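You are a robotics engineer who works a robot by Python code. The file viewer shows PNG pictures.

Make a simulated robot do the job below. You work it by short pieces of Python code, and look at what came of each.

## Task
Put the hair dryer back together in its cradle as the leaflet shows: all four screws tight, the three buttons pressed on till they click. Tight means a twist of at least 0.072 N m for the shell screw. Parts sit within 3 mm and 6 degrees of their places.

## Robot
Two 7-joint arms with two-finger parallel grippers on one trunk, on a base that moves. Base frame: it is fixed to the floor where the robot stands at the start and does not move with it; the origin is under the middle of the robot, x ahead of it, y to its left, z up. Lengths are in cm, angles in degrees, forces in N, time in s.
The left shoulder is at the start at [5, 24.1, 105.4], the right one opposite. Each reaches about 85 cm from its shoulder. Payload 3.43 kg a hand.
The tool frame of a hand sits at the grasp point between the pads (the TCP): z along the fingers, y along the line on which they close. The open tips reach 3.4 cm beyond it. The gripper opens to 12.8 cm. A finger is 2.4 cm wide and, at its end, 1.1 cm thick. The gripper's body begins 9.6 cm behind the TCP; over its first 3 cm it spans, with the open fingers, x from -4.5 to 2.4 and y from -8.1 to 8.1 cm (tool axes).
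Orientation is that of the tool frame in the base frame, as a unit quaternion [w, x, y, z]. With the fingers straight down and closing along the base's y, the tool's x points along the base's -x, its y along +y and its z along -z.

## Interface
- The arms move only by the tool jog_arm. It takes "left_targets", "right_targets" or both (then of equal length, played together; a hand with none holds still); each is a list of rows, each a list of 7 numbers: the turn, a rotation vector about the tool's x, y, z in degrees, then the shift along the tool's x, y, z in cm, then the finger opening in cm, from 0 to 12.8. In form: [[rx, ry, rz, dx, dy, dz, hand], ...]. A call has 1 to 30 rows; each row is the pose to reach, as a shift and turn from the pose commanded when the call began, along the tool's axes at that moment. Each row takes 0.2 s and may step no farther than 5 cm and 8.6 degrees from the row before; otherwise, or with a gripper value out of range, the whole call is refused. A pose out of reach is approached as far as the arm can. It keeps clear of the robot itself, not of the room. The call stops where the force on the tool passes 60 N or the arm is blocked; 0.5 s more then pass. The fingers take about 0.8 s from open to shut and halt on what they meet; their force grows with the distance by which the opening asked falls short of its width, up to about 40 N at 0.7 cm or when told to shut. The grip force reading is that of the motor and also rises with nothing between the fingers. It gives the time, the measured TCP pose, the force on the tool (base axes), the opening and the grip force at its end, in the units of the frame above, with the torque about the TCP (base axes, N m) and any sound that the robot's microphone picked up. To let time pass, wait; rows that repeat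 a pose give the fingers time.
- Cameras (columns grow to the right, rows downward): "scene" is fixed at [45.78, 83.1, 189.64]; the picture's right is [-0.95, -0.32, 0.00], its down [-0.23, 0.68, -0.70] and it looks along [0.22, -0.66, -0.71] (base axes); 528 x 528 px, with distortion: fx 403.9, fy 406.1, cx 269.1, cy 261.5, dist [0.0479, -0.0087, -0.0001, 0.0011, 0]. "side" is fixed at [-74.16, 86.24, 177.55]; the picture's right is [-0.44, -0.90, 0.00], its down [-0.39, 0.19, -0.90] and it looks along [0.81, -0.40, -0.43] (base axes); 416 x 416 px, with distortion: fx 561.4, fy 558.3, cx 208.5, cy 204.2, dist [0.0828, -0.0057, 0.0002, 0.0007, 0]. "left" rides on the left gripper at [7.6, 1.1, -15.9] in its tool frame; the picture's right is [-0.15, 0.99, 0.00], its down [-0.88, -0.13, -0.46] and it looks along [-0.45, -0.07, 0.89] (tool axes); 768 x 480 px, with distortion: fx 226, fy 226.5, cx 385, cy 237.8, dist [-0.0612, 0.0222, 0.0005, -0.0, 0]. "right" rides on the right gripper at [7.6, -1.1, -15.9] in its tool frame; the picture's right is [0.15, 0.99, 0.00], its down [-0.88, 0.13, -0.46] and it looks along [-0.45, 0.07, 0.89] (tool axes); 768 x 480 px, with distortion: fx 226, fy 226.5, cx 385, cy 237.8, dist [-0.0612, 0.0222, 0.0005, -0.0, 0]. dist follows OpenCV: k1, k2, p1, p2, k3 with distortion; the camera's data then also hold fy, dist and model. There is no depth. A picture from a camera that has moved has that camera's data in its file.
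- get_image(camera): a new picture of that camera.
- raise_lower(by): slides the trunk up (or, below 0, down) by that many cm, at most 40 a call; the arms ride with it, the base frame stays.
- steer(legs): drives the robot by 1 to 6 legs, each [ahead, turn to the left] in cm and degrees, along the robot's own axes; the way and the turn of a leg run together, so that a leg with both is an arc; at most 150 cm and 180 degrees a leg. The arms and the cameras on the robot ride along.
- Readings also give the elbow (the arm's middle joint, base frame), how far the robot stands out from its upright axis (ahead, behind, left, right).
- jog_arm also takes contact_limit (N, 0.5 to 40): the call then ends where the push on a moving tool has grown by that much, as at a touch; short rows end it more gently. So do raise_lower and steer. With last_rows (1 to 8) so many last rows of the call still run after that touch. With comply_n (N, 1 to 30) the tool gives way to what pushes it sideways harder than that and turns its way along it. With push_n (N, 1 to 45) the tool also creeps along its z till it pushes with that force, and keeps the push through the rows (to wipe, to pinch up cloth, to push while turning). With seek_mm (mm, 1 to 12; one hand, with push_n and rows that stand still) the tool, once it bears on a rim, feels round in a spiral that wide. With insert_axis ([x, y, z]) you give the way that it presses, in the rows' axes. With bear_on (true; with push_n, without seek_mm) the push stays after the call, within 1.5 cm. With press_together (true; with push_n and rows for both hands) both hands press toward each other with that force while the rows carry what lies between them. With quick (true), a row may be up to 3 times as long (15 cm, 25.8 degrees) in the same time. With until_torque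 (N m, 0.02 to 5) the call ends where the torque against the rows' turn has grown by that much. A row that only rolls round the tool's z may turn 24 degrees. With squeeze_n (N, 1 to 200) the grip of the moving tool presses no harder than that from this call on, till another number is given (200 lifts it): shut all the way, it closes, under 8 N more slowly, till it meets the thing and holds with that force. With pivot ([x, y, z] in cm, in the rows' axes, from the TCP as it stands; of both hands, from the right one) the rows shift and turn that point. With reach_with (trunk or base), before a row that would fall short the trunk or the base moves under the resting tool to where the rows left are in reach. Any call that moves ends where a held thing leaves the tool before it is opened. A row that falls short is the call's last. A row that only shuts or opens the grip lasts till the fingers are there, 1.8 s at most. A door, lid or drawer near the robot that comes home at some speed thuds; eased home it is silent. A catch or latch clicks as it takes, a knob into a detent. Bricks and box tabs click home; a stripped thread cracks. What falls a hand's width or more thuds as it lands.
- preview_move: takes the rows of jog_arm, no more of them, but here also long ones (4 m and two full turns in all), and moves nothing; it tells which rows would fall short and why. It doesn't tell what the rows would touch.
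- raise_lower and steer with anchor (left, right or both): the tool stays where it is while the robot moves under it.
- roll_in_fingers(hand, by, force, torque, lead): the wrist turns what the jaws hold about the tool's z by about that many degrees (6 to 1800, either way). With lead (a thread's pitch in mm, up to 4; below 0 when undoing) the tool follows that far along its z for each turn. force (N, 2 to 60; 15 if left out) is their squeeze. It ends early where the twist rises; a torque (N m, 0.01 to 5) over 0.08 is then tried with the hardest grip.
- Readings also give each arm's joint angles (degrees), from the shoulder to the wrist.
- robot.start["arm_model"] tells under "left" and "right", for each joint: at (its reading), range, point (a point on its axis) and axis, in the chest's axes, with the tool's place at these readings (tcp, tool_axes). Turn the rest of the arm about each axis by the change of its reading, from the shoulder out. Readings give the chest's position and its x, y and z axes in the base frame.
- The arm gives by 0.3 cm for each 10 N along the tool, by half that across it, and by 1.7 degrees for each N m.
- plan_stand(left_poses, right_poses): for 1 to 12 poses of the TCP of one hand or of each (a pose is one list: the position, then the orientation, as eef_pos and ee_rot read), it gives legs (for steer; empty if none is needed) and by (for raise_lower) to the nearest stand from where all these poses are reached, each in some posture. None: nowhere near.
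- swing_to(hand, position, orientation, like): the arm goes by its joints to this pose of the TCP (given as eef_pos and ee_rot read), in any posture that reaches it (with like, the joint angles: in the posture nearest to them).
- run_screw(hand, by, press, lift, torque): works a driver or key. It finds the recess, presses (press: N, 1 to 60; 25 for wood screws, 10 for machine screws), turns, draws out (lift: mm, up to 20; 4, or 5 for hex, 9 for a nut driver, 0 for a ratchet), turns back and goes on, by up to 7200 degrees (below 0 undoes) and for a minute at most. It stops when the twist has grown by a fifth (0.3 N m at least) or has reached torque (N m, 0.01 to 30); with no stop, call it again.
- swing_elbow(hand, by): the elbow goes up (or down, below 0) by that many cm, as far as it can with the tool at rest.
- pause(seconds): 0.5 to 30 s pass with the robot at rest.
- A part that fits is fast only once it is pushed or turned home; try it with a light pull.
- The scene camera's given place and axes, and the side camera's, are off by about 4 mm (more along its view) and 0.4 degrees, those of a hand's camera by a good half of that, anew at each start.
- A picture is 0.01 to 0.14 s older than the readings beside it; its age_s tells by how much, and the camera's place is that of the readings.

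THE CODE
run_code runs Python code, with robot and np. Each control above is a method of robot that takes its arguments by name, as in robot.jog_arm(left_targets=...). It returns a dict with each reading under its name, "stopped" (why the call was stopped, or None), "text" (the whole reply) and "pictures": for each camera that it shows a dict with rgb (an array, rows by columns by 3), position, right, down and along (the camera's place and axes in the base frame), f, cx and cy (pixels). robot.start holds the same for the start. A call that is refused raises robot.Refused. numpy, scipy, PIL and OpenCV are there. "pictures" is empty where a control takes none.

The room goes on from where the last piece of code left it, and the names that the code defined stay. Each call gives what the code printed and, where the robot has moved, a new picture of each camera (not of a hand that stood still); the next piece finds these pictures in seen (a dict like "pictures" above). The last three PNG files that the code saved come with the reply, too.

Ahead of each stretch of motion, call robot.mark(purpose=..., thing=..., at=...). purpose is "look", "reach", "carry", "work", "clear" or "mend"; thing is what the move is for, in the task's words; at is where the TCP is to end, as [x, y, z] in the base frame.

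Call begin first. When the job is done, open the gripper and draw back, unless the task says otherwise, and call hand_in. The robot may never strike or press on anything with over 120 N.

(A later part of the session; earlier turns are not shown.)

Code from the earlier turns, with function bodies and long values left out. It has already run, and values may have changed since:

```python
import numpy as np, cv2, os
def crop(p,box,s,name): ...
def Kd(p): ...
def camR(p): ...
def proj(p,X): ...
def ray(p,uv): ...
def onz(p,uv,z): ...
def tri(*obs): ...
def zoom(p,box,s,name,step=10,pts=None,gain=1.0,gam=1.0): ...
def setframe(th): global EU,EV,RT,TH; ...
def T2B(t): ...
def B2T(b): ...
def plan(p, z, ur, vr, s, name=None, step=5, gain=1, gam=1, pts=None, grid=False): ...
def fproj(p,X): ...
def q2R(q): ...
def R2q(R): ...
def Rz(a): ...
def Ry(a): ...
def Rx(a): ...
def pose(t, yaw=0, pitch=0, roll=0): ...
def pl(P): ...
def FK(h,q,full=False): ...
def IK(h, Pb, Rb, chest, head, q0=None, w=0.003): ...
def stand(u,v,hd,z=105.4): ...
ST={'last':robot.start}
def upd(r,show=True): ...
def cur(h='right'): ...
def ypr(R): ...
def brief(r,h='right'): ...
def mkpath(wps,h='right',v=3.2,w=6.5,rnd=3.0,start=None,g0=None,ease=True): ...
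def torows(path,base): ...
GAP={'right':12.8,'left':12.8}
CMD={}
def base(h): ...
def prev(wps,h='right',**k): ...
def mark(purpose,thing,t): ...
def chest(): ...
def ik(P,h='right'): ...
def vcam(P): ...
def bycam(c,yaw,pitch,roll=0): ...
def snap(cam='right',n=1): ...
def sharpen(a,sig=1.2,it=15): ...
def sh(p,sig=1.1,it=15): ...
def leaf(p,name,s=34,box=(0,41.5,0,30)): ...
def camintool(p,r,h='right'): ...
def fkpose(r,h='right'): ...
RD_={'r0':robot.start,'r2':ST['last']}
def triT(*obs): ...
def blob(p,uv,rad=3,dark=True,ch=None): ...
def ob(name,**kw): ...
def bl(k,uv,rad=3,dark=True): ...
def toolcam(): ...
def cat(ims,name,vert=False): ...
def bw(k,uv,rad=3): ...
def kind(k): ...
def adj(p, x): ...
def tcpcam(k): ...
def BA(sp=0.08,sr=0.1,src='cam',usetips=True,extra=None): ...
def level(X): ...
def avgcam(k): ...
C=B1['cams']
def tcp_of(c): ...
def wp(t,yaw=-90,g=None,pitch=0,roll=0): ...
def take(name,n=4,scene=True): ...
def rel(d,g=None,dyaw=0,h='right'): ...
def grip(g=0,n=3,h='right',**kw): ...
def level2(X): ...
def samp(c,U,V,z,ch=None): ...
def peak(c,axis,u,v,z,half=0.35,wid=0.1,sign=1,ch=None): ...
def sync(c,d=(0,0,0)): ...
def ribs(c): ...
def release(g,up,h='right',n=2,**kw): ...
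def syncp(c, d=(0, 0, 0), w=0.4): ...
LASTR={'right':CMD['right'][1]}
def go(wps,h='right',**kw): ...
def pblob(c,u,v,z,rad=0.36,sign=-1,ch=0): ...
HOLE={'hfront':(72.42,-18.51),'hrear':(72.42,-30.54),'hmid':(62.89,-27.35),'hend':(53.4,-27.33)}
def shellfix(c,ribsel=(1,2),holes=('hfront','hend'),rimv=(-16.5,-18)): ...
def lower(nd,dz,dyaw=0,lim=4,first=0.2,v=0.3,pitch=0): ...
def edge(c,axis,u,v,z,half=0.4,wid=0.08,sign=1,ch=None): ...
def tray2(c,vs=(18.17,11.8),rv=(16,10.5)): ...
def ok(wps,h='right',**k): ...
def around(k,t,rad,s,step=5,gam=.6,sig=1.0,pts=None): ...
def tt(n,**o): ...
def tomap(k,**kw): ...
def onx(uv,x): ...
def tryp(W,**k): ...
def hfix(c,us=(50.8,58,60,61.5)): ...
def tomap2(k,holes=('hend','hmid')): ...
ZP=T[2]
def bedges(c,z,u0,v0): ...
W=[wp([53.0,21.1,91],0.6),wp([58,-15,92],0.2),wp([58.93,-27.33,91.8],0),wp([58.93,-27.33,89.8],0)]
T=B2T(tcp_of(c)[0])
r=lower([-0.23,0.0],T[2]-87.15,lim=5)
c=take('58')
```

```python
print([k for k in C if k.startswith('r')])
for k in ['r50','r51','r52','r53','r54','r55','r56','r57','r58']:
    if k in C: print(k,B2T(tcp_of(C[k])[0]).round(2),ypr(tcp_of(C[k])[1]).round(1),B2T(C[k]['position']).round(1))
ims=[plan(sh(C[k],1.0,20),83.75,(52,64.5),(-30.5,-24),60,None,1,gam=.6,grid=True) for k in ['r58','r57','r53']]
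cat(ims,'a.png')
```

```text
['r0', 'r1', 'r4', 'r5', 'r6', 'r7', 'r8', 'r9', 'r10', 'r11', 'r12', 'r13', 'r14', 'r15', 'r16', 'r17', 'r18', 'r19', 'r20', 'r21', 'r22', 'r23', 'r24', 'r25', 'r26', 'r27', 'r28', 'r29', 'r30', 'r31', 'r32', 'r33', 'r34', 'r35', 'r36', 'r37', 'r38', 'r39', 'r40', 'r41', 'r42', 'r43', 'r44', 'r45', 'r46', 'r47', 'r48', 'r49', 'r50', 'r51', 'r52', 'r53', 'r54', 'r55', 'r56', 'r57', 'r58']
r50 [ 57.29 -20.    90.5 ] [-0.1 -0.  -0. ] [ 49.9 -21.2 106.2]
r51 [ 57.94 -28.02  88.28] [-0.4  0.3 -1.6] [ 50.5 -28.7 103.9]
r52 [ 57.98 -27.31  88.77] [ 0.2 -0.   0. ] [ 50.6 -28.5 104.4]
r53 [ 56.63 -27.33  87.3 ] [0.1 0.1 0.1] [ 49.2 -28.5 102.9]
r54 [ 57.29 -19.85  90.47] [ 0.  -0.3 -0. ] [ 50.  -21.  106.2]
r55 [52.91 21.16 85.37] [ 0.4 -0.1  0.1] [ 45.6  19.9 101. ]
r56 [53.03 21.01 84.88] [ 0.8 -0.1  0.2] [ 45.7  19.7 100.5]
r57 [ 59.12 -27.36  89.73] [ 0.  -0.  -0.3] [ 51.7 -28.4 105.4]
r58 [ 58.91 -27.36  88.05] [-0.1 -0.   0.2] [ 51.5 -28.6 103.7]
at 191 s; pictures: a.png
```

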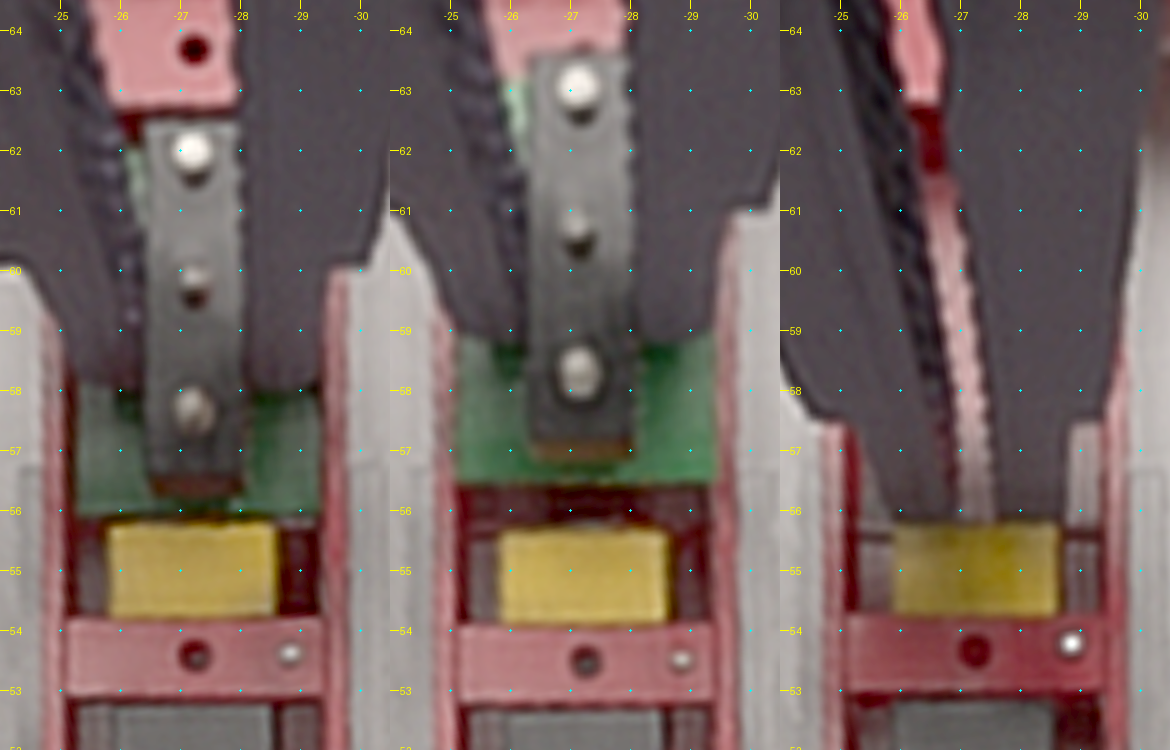

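```python
print(RD_['r57']['right_wrist_force'])
r=lower([0.03,0.0],0.9,lim=5,first=0.1,v=0.25)
c=take('59');print(B2T(tcp_of(c)[0]).round(2),ypr(tcp_of(c)[1]))
cat([around('r59',[58.9,-27.35,84.5],50,6),around('r58',[58.9,-27.35,84.5],50,6)],'a.png')
```

```text
[0.1, -0.2, -0.2]
t 192.3 T [ 58.91 -27.28  87.84] ypr [-0.1 -0.1  0.1] F [0.  0.3 0.6] M [-0.03  0.01  0.02] gap 1.53 grip 12.1 q [72.5, 84.6, -80.8, 129.6, -96.3, 84.6, -133.8] | stopped: stopped in row 3 (right hand): the force on the tool changed by as much as was asked; the commanded pose now lies on the row's line, as far along as the tool got | right joints allow a turn about the tool's z of: [300.0, -30.0] / stopped in row 3 (right hand): the force on the tool changed by as much as was asked; the commanded pose now lies on the row's line, as far along as the tool got
[ 58.89 -27.29  87.83] [-0.068 -0.023  0.176]
at 192 s; pictures: scene, side, a.png
```

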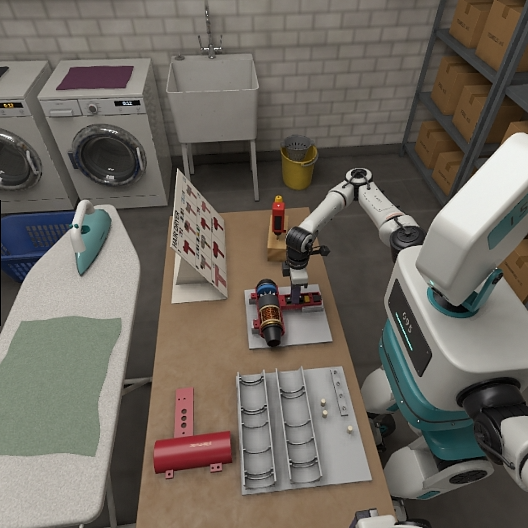

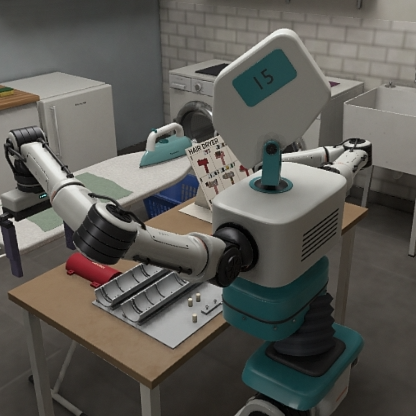

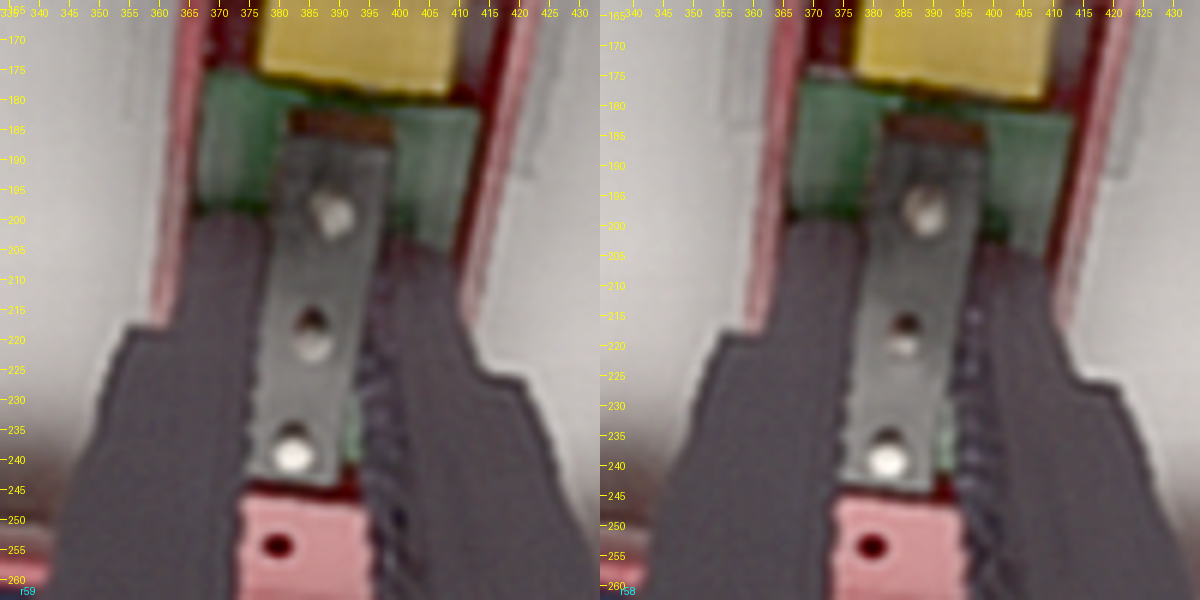

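```python
ims=[zoom(sh(C[k],1.0,20),(360,168,420,260),6.6,None,5,gam=.6) for k in ['r57','r58','r59']]
cat(ims,'a.png')
# vertical profiles (rows) through the near board edge, bar's near face, far bar end
def prof(k,x0,y0,y1,w=3,slope=0.0):
    a=C[k]['rgb'].astype(np.float32)
    ys=np.arange(y0,y1,0.25)
    out=[]
    for dx in range(-w,w+1):
        mx=np.full_like(ys,x0+dx,dtype=np.float32);my=(ys+dx*0.14).astype(np.float32)
        out.append(cv2.remap(a,mx[:,None],my[:,None],cv2.INTER_CUBIC)[:,0])
    return ys,np.mean(out,0)
import matplotlib
matplotlib.use('Agg')
import matplotlib.pyplot as plt
```

```text
Traceback (most recent call last):
  File "code79", line 12, in <module>
    import matplotlib
ModuleNotFoundError: No module named 'matplotlib'
at 192 s; pictures: a.png
```

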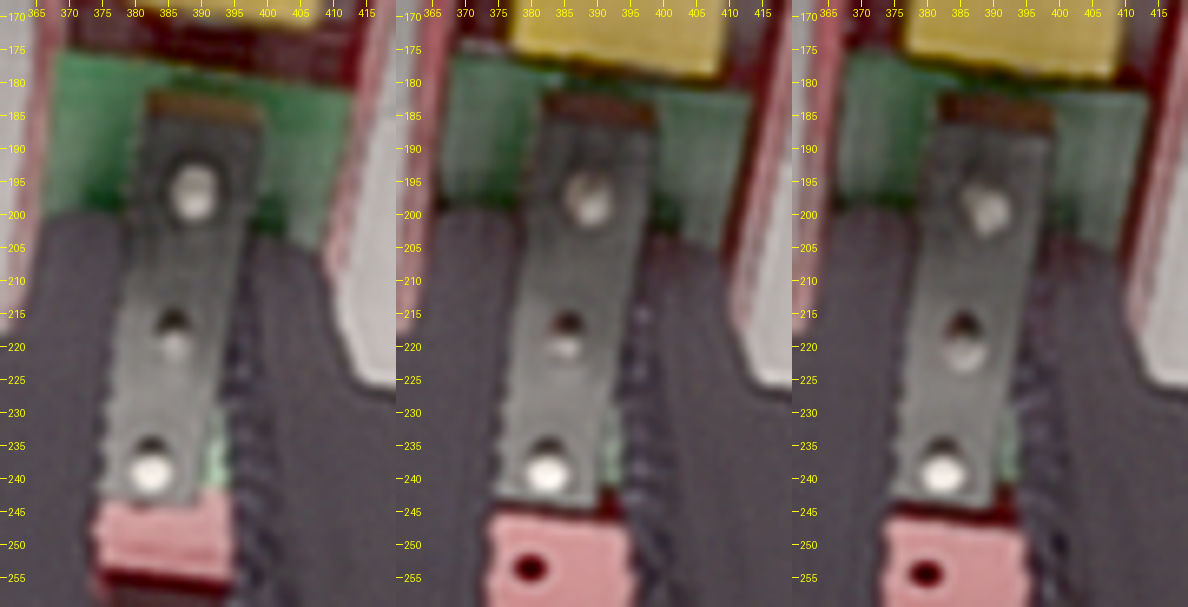

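```python
mark('carry','switch board',[59.0,-27.33,87.4])
r=go([rel([0.2,-0.03,0.03])],v=0.07,rnd=0,ease=False,contact_limit=3)
c=take('60');print(B2T(tcp_of(c)[0]).round(2),ypr(tcp_of(c)[1]))
ims=[zoom(sh(C[k],1.0,20),(360,160,420,260),6.6,None,5,gam=.6) for k in ['r58','r59','r60']]
cat(ims,'a.png')
```

```text
t 193.4 T [ 59.08 -27.37  87.99] ypr [-0.1 -0.   0.4] F [0.8 0.1 0.2] M [ 0.01  0.   -0.03] gap 1.53 grip 11.9 q [72.7, 84.4, -80.5, 129.1, -96.0, 84.9, -134.0] | stopped: None | right joints allow a turn about the tool's z of: [300.0, -30.0]
[ 59.03 -27.37  87.99] [-0.08  -0.038  0.327]
at 193 s; pictures: scene, side, a.png
```

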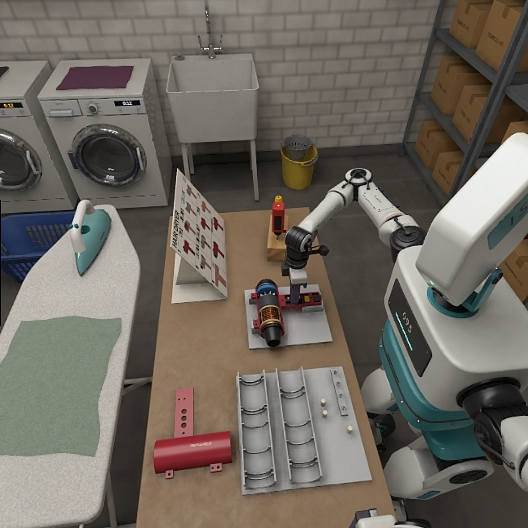

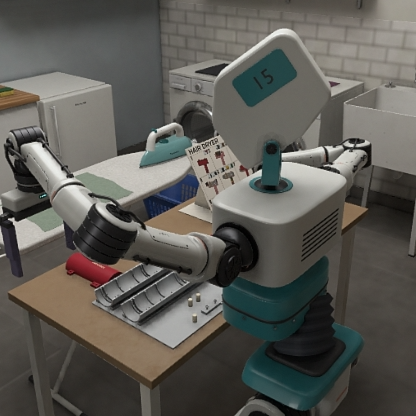

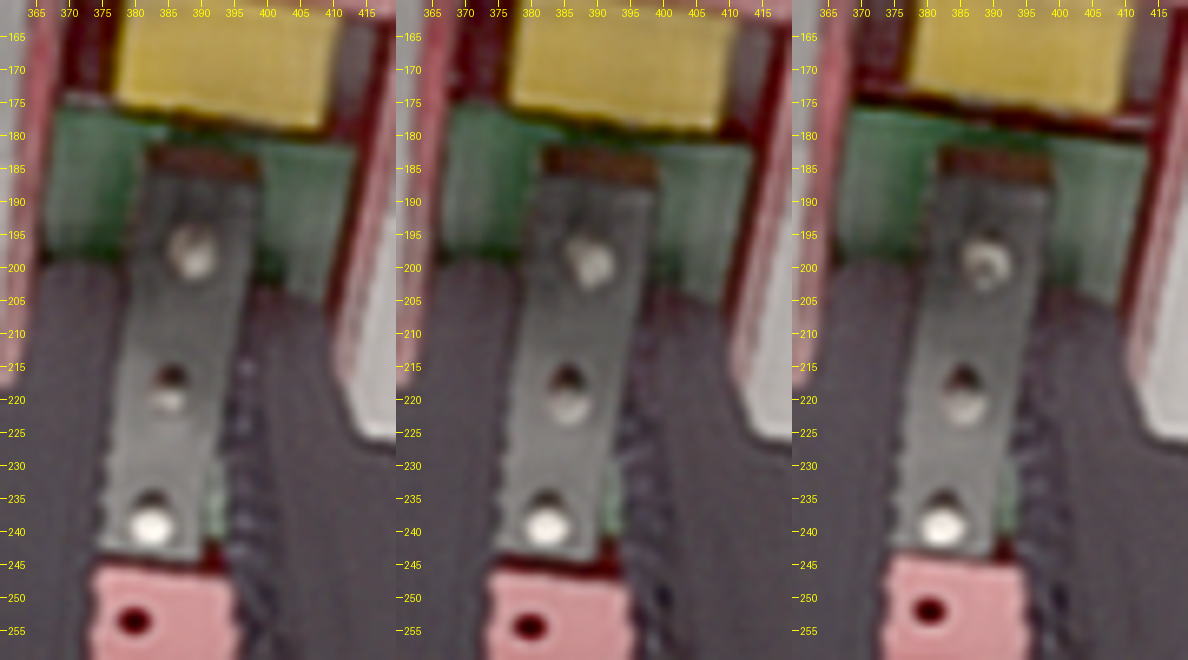

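```python
r=lower([0.0,0.0],0.75,lim=8,first=0.1,v=0.2)
c=take('61');print(B2T(tcp_of(c)[0]).round(2),ypr(tcp_of(c)[1]))
ims=[zoom(sh(C[k],1.0,20),(360,160,420,260),6.6,None,5,gam=.6) for k in ['r57','r60','r61']]
cat(ims,'a.png')
```

```text
t 194.6 T [ 59.02 -27.35  87.29] ypr [-0.   0.5  0.2] F [-1.4  0.4  5.5] M [ 0.01 -0.12  0.01] gap 1.53 grip 12.4 q [71.7, 84.5, -81.0, 129.4, -97.4, 83.5, -133.7] | stopped: None | right joints allow a turn about the tool's z of: [300.0, -30.0]
[ 58.99 -27.37  87.31] [-0.003  0.471  0.185]
at 195 s; pictures: scene, right, side, a.png
```

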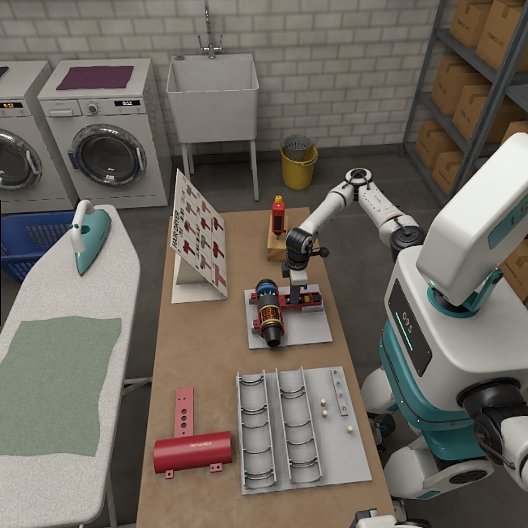

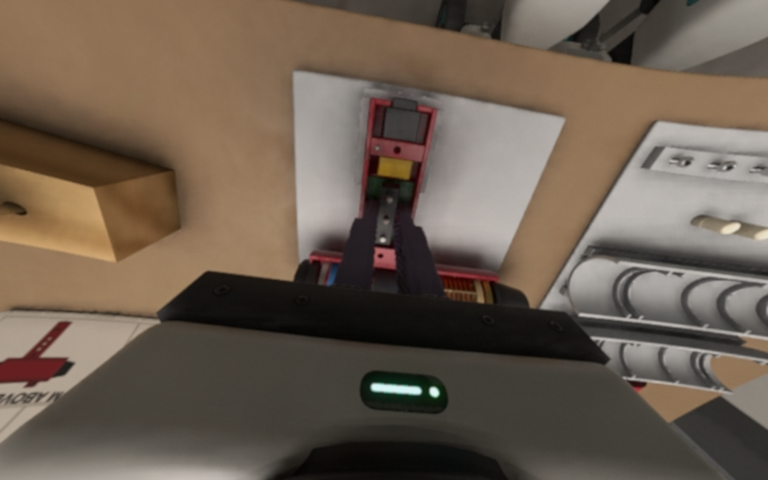

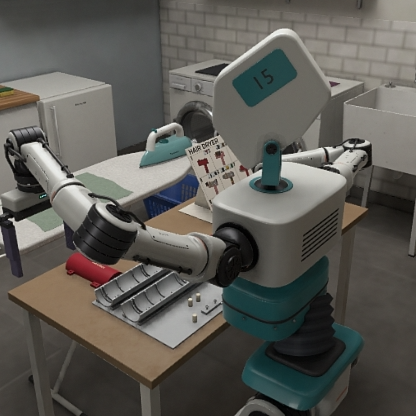

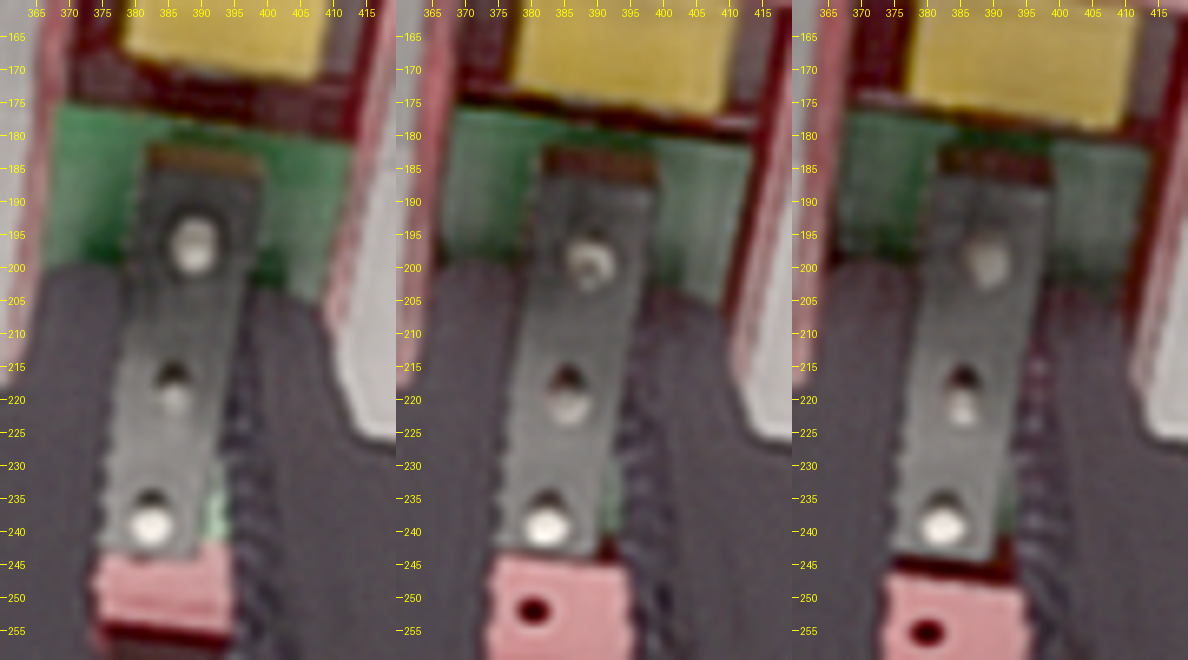

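```python
r=lower([0.0,0.0],0.4,lim=5,first=0.1,v=0.15)
c=take('62');print(B2T(tcp_of(c)[0]).round(2),ypr(tcp_of(c)[1]))
ims=[zoom(sh(C[k],1.0,20),(360,160,420,260),6.6,None,5,gam=.6) for k in ['r57','r61','r62']]
cat(ims,'a.png')
```

```text
t 195.4 T [ 58.9  -27.26  87.1 ] ypr [-0.   0.5  0.2] F [-2.3 -0.7  8. ] M [-0.02 -0.05 -0.04] gap 1.53 grip 12.5 q [71.4, 84.5, -81.2, 129.4, -97.8, 83.2, -133.7] | stopped: None | right joints allow a turn about the tool's z of: [300.0, -30.0]
[ 58.88 -27.27  87.16] [-0.032  0.479  0.177]
at 195 s; pictures: scene, side, a.png
```

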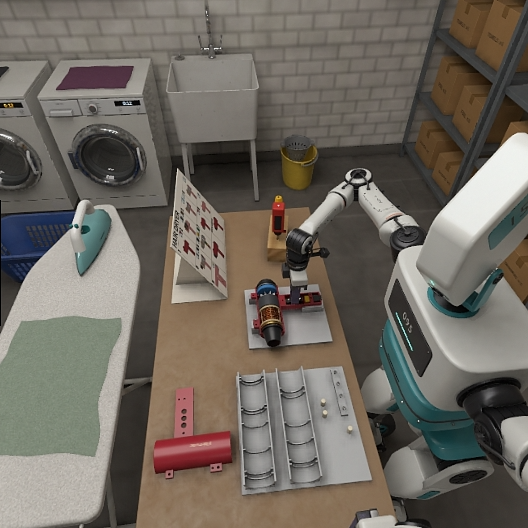

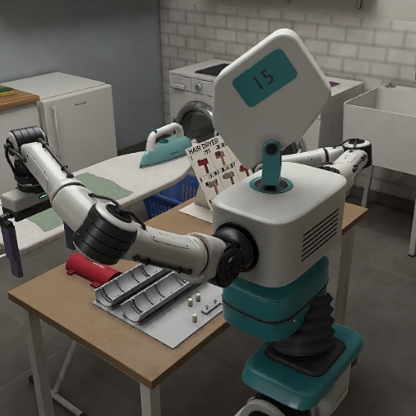

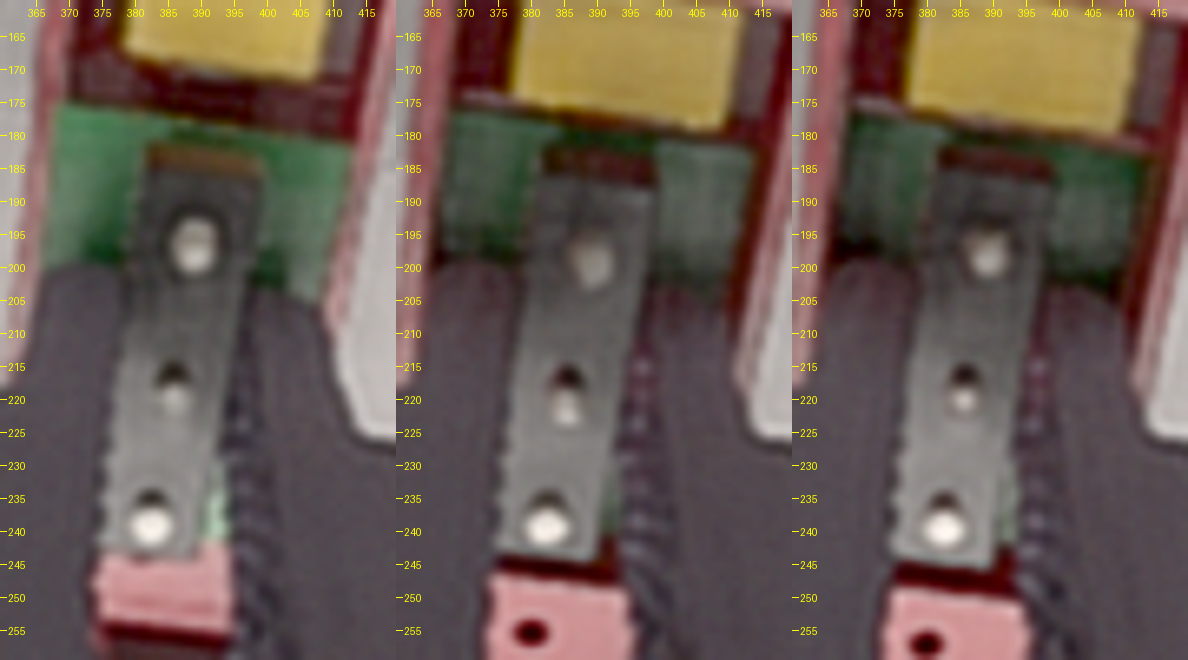

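```python
mark('clear','switch board',[58.9,-27.3,91.5])
r=grip(1.87,2)
if r['right_grip_force']<4:
    CMD.pop('right',None)
    r=go([wp([58.92,-27.32,88.6],0),wp([58.92,-27.32,91.5],0)],v=1.2)
    c=take('63');print(B2T(tcp_of(c)[0]).round(2),ypr(tcp_of(c)[1]))
    cat([around('r63',[58.9,-27.35,84.5],50,6),plan(sh(c,1.0,20),84.85,(50,64.5),(-31,-24),41,None,1,gam=.6,grid=True)],'a.png')
```

```text
t 196.6 T [ 58.89 -27.25  87.08] ypr [-0.   0.3  0.2] F [-0.6  1.4  1. ] M [-0.   -0.01 -0.02] gap 1.82 grip 0.2 q [71.4, 84.4, -81.2, 129.3, -97.7, 83.3, -133.7] | stopped: None | right joints allow a turn about the tool's z of: [300.0, -30.0]
t 198.1 T [ 58.99 -27.4   91.2 ] ypr [-0. -0.  0.] F [ 0.6 -0.6  0. ] M [-0.03  0.01 -0.02] gap 1.82 grip 0.1 q [75.4, 84.6, -76.4, 129.9, -91.7, 90.2, -133.8] | stopped: None | right joints allow a turn about the tool's z of: [300.0, -30.0]
[ 58.97 -27.37  91.25] [-0.014  0.047 -0.029]
at 198 s; pictures: scene, right, side, a.png
```

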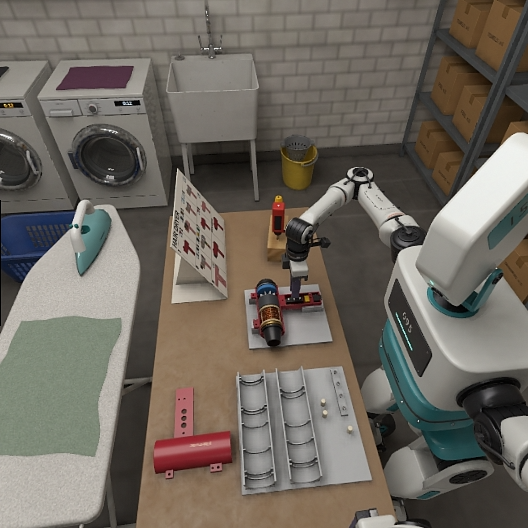

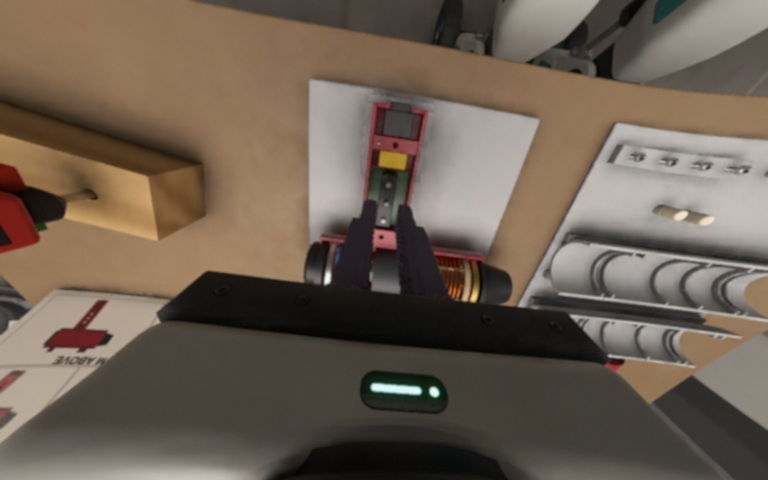

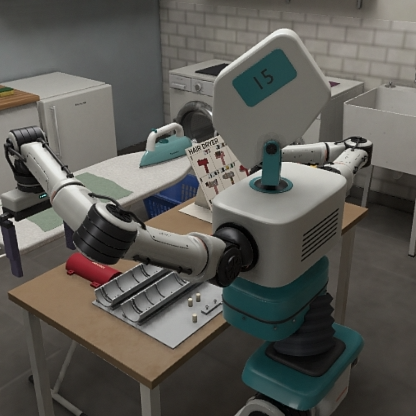

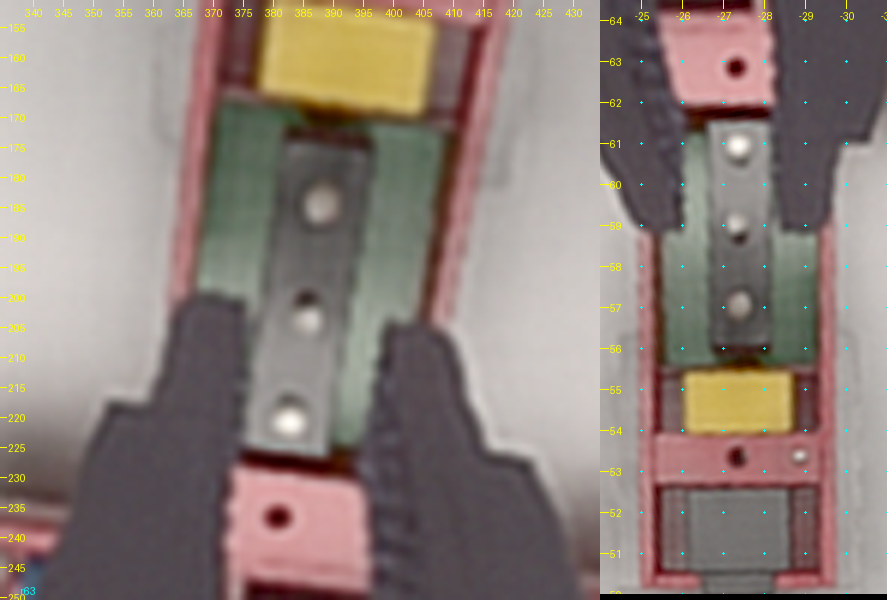

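```python
CH=B2T(np.array(ST['last']['chest position'],float));print(CH)
def back(t,yaw,a,fw=0,dz=0,pitch=0):
    # pose as seen from the present stand, if the robot turns by a, and then drives fw ahead
    hd=np.radians(1.1+a)
    c2=CH+np.array([fw*np.cos(hd),fw*np.sin(hd),dz])
    d=Rz(-a)@(np.array(t,float)-c2)
    return wp(CH+d,yaw-a,None,pitch)
for a in [12,15,18,20,23]:
  for fw in [0,2]:
    for dz in [0,-5]:
        w=back([90,15.8,83.75],1.3,a,fw,dz); w2=back([90,15.8,91],1.3,a,fw,dz)
        t=robot.preview_move(right_targets=torows([(x[0],x[1],9) for x in [wp([60,-26,97],0),w2,w]],base('right')))['text']
        print(a,fw,dz,B2T(w[0]).round(1),ik(w),'OK' if 'every row is in reach' in t else t[:150])
```

```text
[ 26.093   6.978 115.52 ]
12 0 0 [90.4  2.3 83.8] (array([  82.,  -13.,  -84.,    8.,  -99.,   82., -147.]), np.float64(1.09)) right hand would fall short: row 2, 3 (row 2: the arm is stretched; short by 1.3 cm and 0.0 degrees; no clear posture reaches the last pose from here;
12 0 -5 [90.4  2.3 88.8] (array([  86.,  -13.,  -83.,    8.,  -98.,   87., -147.]), np.float64(0.73)) right hand would fall short: row 2, 3 (row 2: joint 4 at its end (1 is at the shoulder); short by 1.4 cm and 0.0 degrees; no clear posture reaches the
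12 2 0 [88.4  2.3 83.8] (array([  81.,   -6.,  -84.,   23., -100.,   84., -139.]), np.float64(0.02)) OK
12 2 -5 [88.4  2.3 88.8] (array([  85.,   -4.,  -83.,   28.,  -98.,   89., -136.]), np.float64(0.02)) OK
15 0 0 [90.1 -1.  83.8] (array([  81.,   -9.,  -84.,   11.,  -99.,   83., -145.]), np.float64(0.11)) right hand would fall short: row 3 (row 3: the arm is stretched; short by 2.4 cm and 0.0 degrees; the last pose is in reach with the trunk moved by -5
15 0 -5 [90.1 -1.  88.8] (array([  86.,   -4.,  -83.,   21.,  -98.,   88., -141.]), np.float64(0.03)) OK
15 2 0 [88.1 -1.1 83.8] (array([  80.,    3.,  -84.,   36., -100.,   85., -133.]), np.float64(0.01)) OK
15 2 -5 [88.1 -1.1 88.8] (array([  84.,    4.,  -83.,   39.,  -99.,   90., -131.]), np.float64(0.01)) OK
18 0 0 [89.6 -4.4 83.8] (array([  80.,    4.,  -84.,   30., -100.,   84., -136.]), np.float64(0.02)) OK
18 0 -5 [89.6 -4.4 88.8] (array([  85.,    6.,  -83.,   34.,  -98.,   89., -134.]), np.float64(0.01)) OK
18 2 0 [87.6 -4.4 83.8] (array([  79.,   10.,  -84.,   44., -100.,   86., -128.]), np.float64(0.01)) OK
18 2 -5 [87.6 -4.4 88.8] (array([  84.,   11.,  -83.,   47.,  -99.,   90., -127.]), np.float64(0.01)) OK
20 0 0 [89.2 -6.6 83.8] (array([  80.,    9.,  -84.,   37., -100.,   85., -132.]), np.float64(0.01)) OK
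20 0 -5 [89.2 -6.6 88.8] (array([  84.,   11.,  -83.,   40.,  -98.,   90., -131.]), np.float64(0.01)) OK
20 2 0 [87.2 -6.6 83.8] (array([  79.,   15.,  -83.,   49., -100.,   86., -126.]), np.float64(0.01)) OK
20 2 -5 [87.2 -6.6 88.8] (array([  83.,   16.,  -82.,   52.,  -99.,   91., -125.]), np.float64(0.01)) OK
23 0 0 [88.4 -9.9 83.8] (array([  79.,   16.,  -83.,   45., -100.,   85., -128.]), np.float64(0.01)) OK
23 0 -5 [88.4 -9.9 88.8] (array([  84.,   17.,  -82.,   48.,  -98.,   90., -127.]), np.float64(0.01)) OK
23 2 0 [86.4 -9.9 83.8] (array([  78.,   21.,  -83.,   55., -101.,   86., -123.]), np.float64(0.01)) OK
23 2 -5 [86.4 -9.9 88.8] (array([  83.,   22.,  -82.,   58.,  -98.,   91., -122.]), np.float64(0.0)) OK
at 198 s; pictures: scene, side
```

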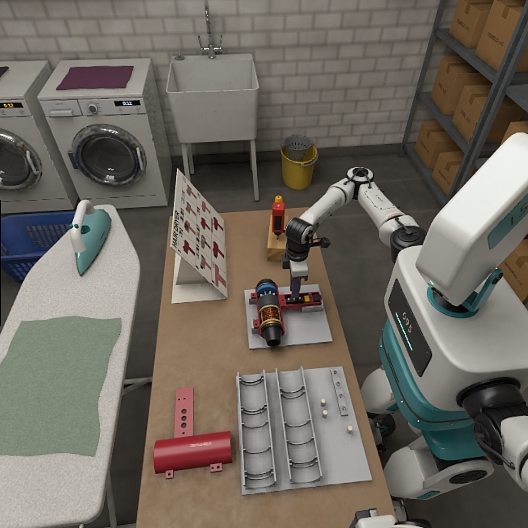

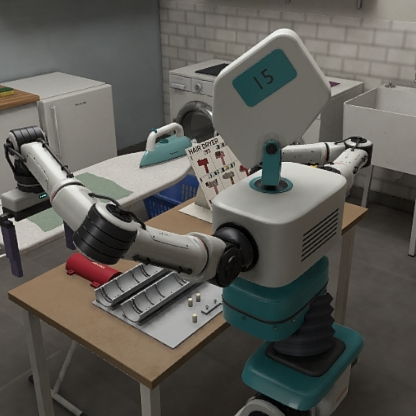

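```python
w2=back([90,15.8,91.5],1.3,20)
W=[wp([60.5,-26.3,95.5],0,3),wp([72,-18.5,96],-8,7),(w2[0],w2[1],9.6)]
ok(W)
mark('reach','upper shell',[90,15.8,91.5])
go(W,v=3.6)
r=robot.steer(legs=[[0,20]]);upd(r);CMD.pop('right',None);LASTR['right']=cur()[1]
print(r['stopped'],r['robot x, y, heading'])
c=take('64');print(B2T(tcp_of(c)[0]).round(2),ypr(tcp_of(c)[1]))
plan(sh(c,1.0,20),80.9,(78,103),(-2,24),36,'a.png',2,gam=.6,grid=True)
```

```text
t 201.9 T [89.31 -6.64 90.9 ] ypr [-18.5   0.1  -0.3] F [0.5 0.2 0.1] M [-0.03  0.    0.03] gap 9.6 grip 0.1 q [84.9, 9.7, -78.8, 39.1, -101.5, 92.6, -131.7] | stopped: None | right joints allow a turn about the tool's z of: [300.0, -40.0]
t 203.6 T [90.33 15.49 91.08] ypr [ 1.   0.2 -0.3] F [ 1.   0.9 -0.3] M [ 0.02 -0.01 -0.01] gap 9.6 grip 0.0 q [84.9, 9.8, -78.8, 39.2, -101.4, 92.7, -131.7] | stopped: None | 
None [20.99, 17.32, 45.1]
[90.2  15.4  91.03] [ 1.014  0.152 -0.264]
at 204 s; pictures: scene, right, left, side, a.png
```

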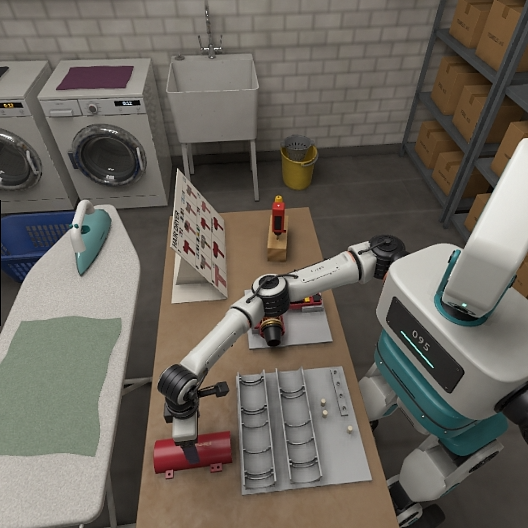

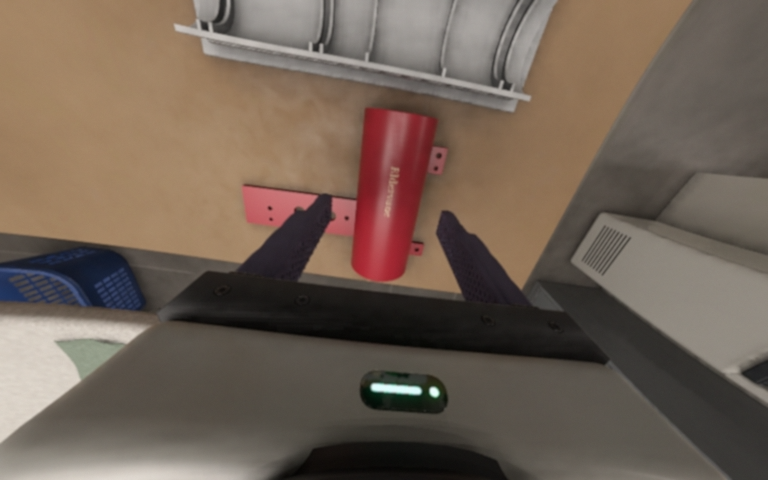

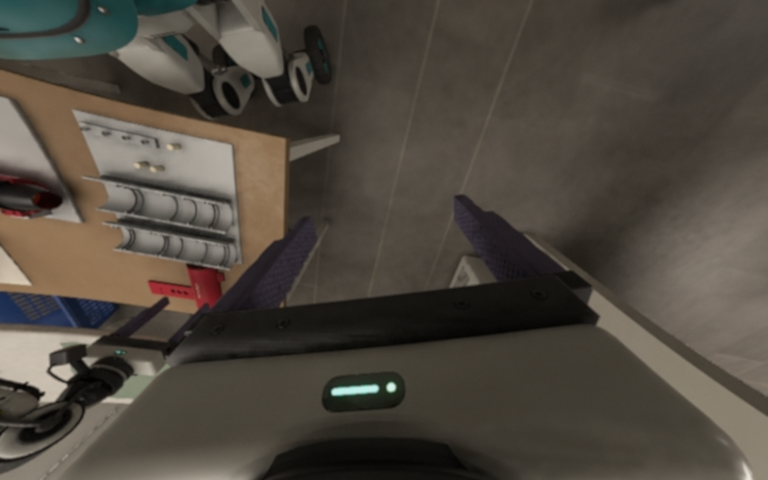

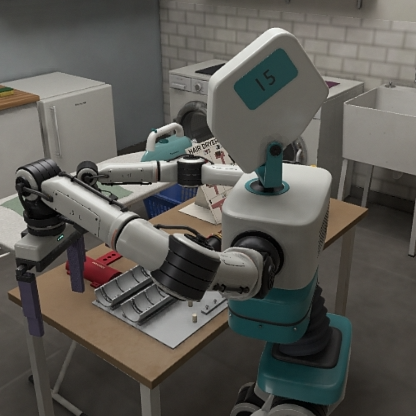

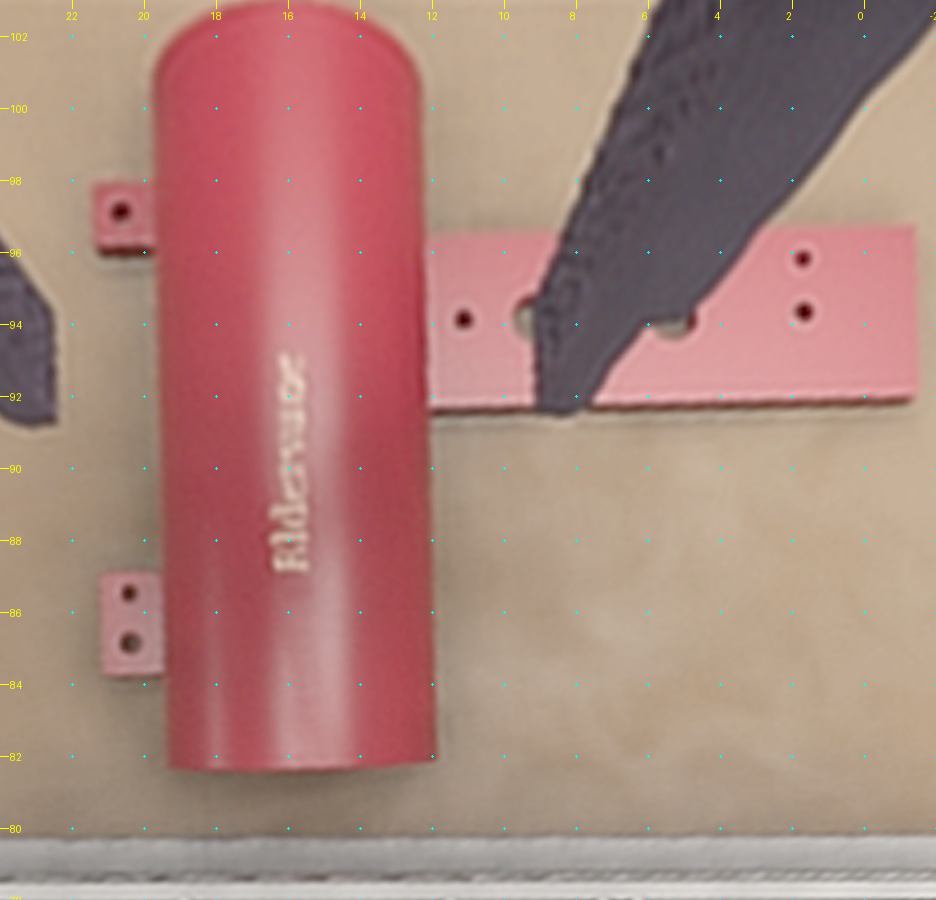

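```python
print(HOLE)
print(ST['last']['left_wrist_force'])
UH={'front':(85.1,20.4),'pinA':(86.5,20.42),'rear':(97.1,20.67),'mid':(94.1,11.13),'end':(94.33,1.65),'pinB':(95.83,1.68)}
for k,v in UH.items():
    print(k,pblob(C['r64'],v[0],v[1],80.89))
```

```text
{'hfront': (72.42, -18.51), 'hrear': (72.42, -30.54), 'hmid': (62.89, -27.35), 'hend': (53.4, -27.33)}
[-0.3, -0.2, 0.2]
front [85.131 20.383 81.856]
pinA [86.509 20.394 74.847]
rear [97.099 20.638 73.275]
mid [ 94.121  11.114 104.469]
end [ 94.338   1.655 117.107]
pinB [95.811  1.686 92.975]
at 204 s; pictures: none, as the robot has not moved
```

```python
syncp(C['r64'])
W=[wp([89.95,15.78,88.0],1.25),wp([89.95,15.78,83.85],1.25)]
ok(W)
mark('reach','upper shell',[89.95,15.78,83.8])
r=go(W,v=1.2,contact_limit=5)
c=take('65');print(B2T(tcp_of(c)[0]).round(2),ypr(tcp_of(c)[1]))
plan(sh(c,1.0,20),80.8,(78,103),(-2,24),36,'a.png',2,gam=.6,grid=True)
```

```text
t 207.2 T [89.87 15.75 83.96] ypr [ 1.   0.2 -0.3] F [ 0.2  0.5 -0.1] M [ 0.    0.01 -0.04] gap 9.6 grip 0.1 q [78.9, 7.6, -80.7, 35.2, -102.9, 85.5, -133.1] | stopped: None | right joints allow a turn about the tool's z of: [310.0, -40.0]
[89.88 15.72 84.  ] [ 1.047  0.157 -0.338]
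at 207 s; pictures: scene, right, side, a.png
```

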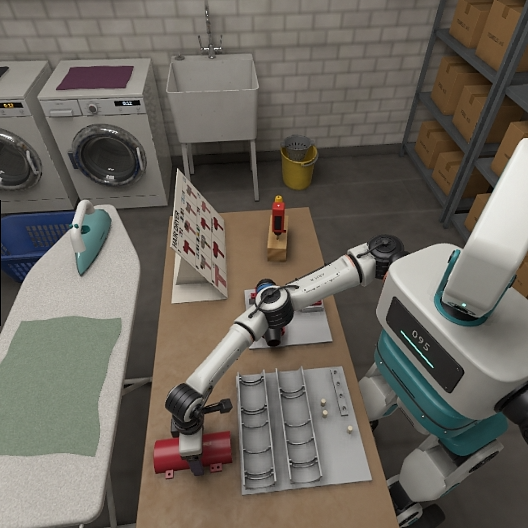

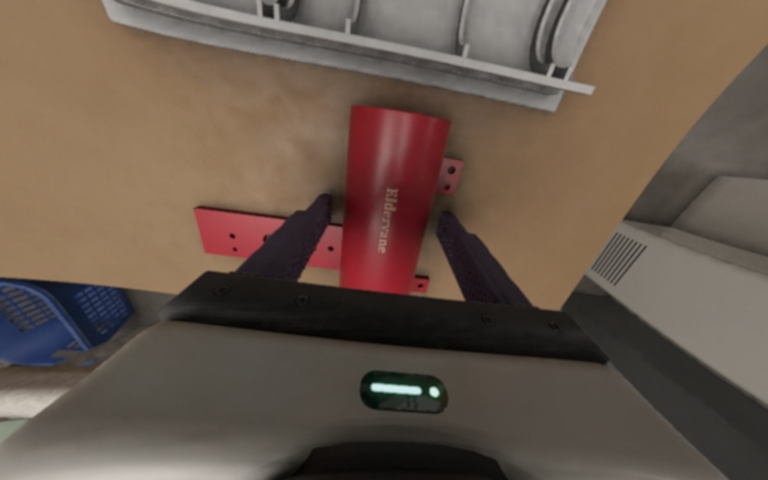

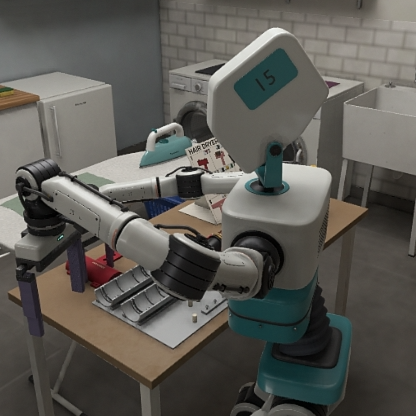

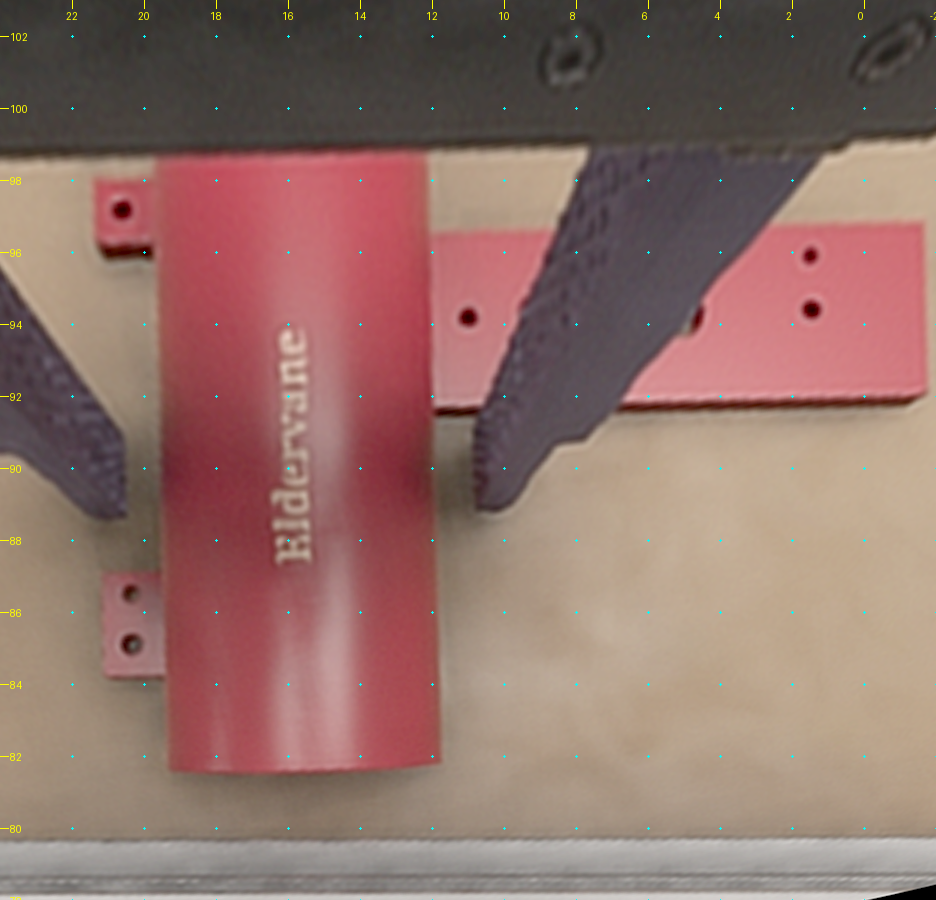

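```python
r=go([rel([0.0,0.06,-0.25])],v=0.25,rnd=0,ease=False,contact_limit=4)
r=grip(0,2,squeeze_n=20)
c=take('66');print(B2T(tcp_of(c)[0]).round(2),ypr(tcp_of(c)[1]))
plan(sh(c,1.0,20),80.8,(78,103),(-2,24),36,'a.png',2,gam=.6,grid=True)
for k,v in UH.items():
    print(k,pblob(C['r65'],v[0],v[1]-0.05,80.85),pblob(C['r66'],v[0],v[1]-0.05,80.85))
```

```text
t 208.0 T [90.   15.78 83.64] ypr [ 1.   0.2 -0.3] F [-0.1 -0.6  0.3] M [-0.01  0.    0.02] gap 9.6 grip 0.1 q [78.6, 7.2, -80.8, 34.5, -103.0, 85.2, -133.3] | stopped: None | right joints allow a turn about the tool's z of: [310.0, -30.0]
t 209.6 T [90.01 15.75 83.63] ypr [1.2 0.3 0.2] F [0.4 0.6 0.6] M [ 0.03 -0.03 -0.02] gap 7.63 grip 18.9 q [78.5, 7.9, -80.7, 35.5, -102.9, 84.9, -133.2] | stopped: None | right joints allow a turn about the tool's z of: [310.0, -30.0]
[89.98 15.75 83.64] [1.164 0.236 0.155]
front [85.102 20.33  79.748] [85.167 20.346 84.558]
pinA [86.517 20.336 62.349] [86.555 20.343 82.785]
rear [97.115 20.58  92.69 ] [97.149 20.603 96.873]
mid [ 94.147  10.999 116.481] [94.009 10.598  6.231]
end [ 94.36    1.487 131.325] [ 94.388   1.563 138.995]
pinB [ 95.86    1.521 101.337] [ 95.891   1.595 105.901]
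at 210 s; pictures: scene, right, side, a.png
```

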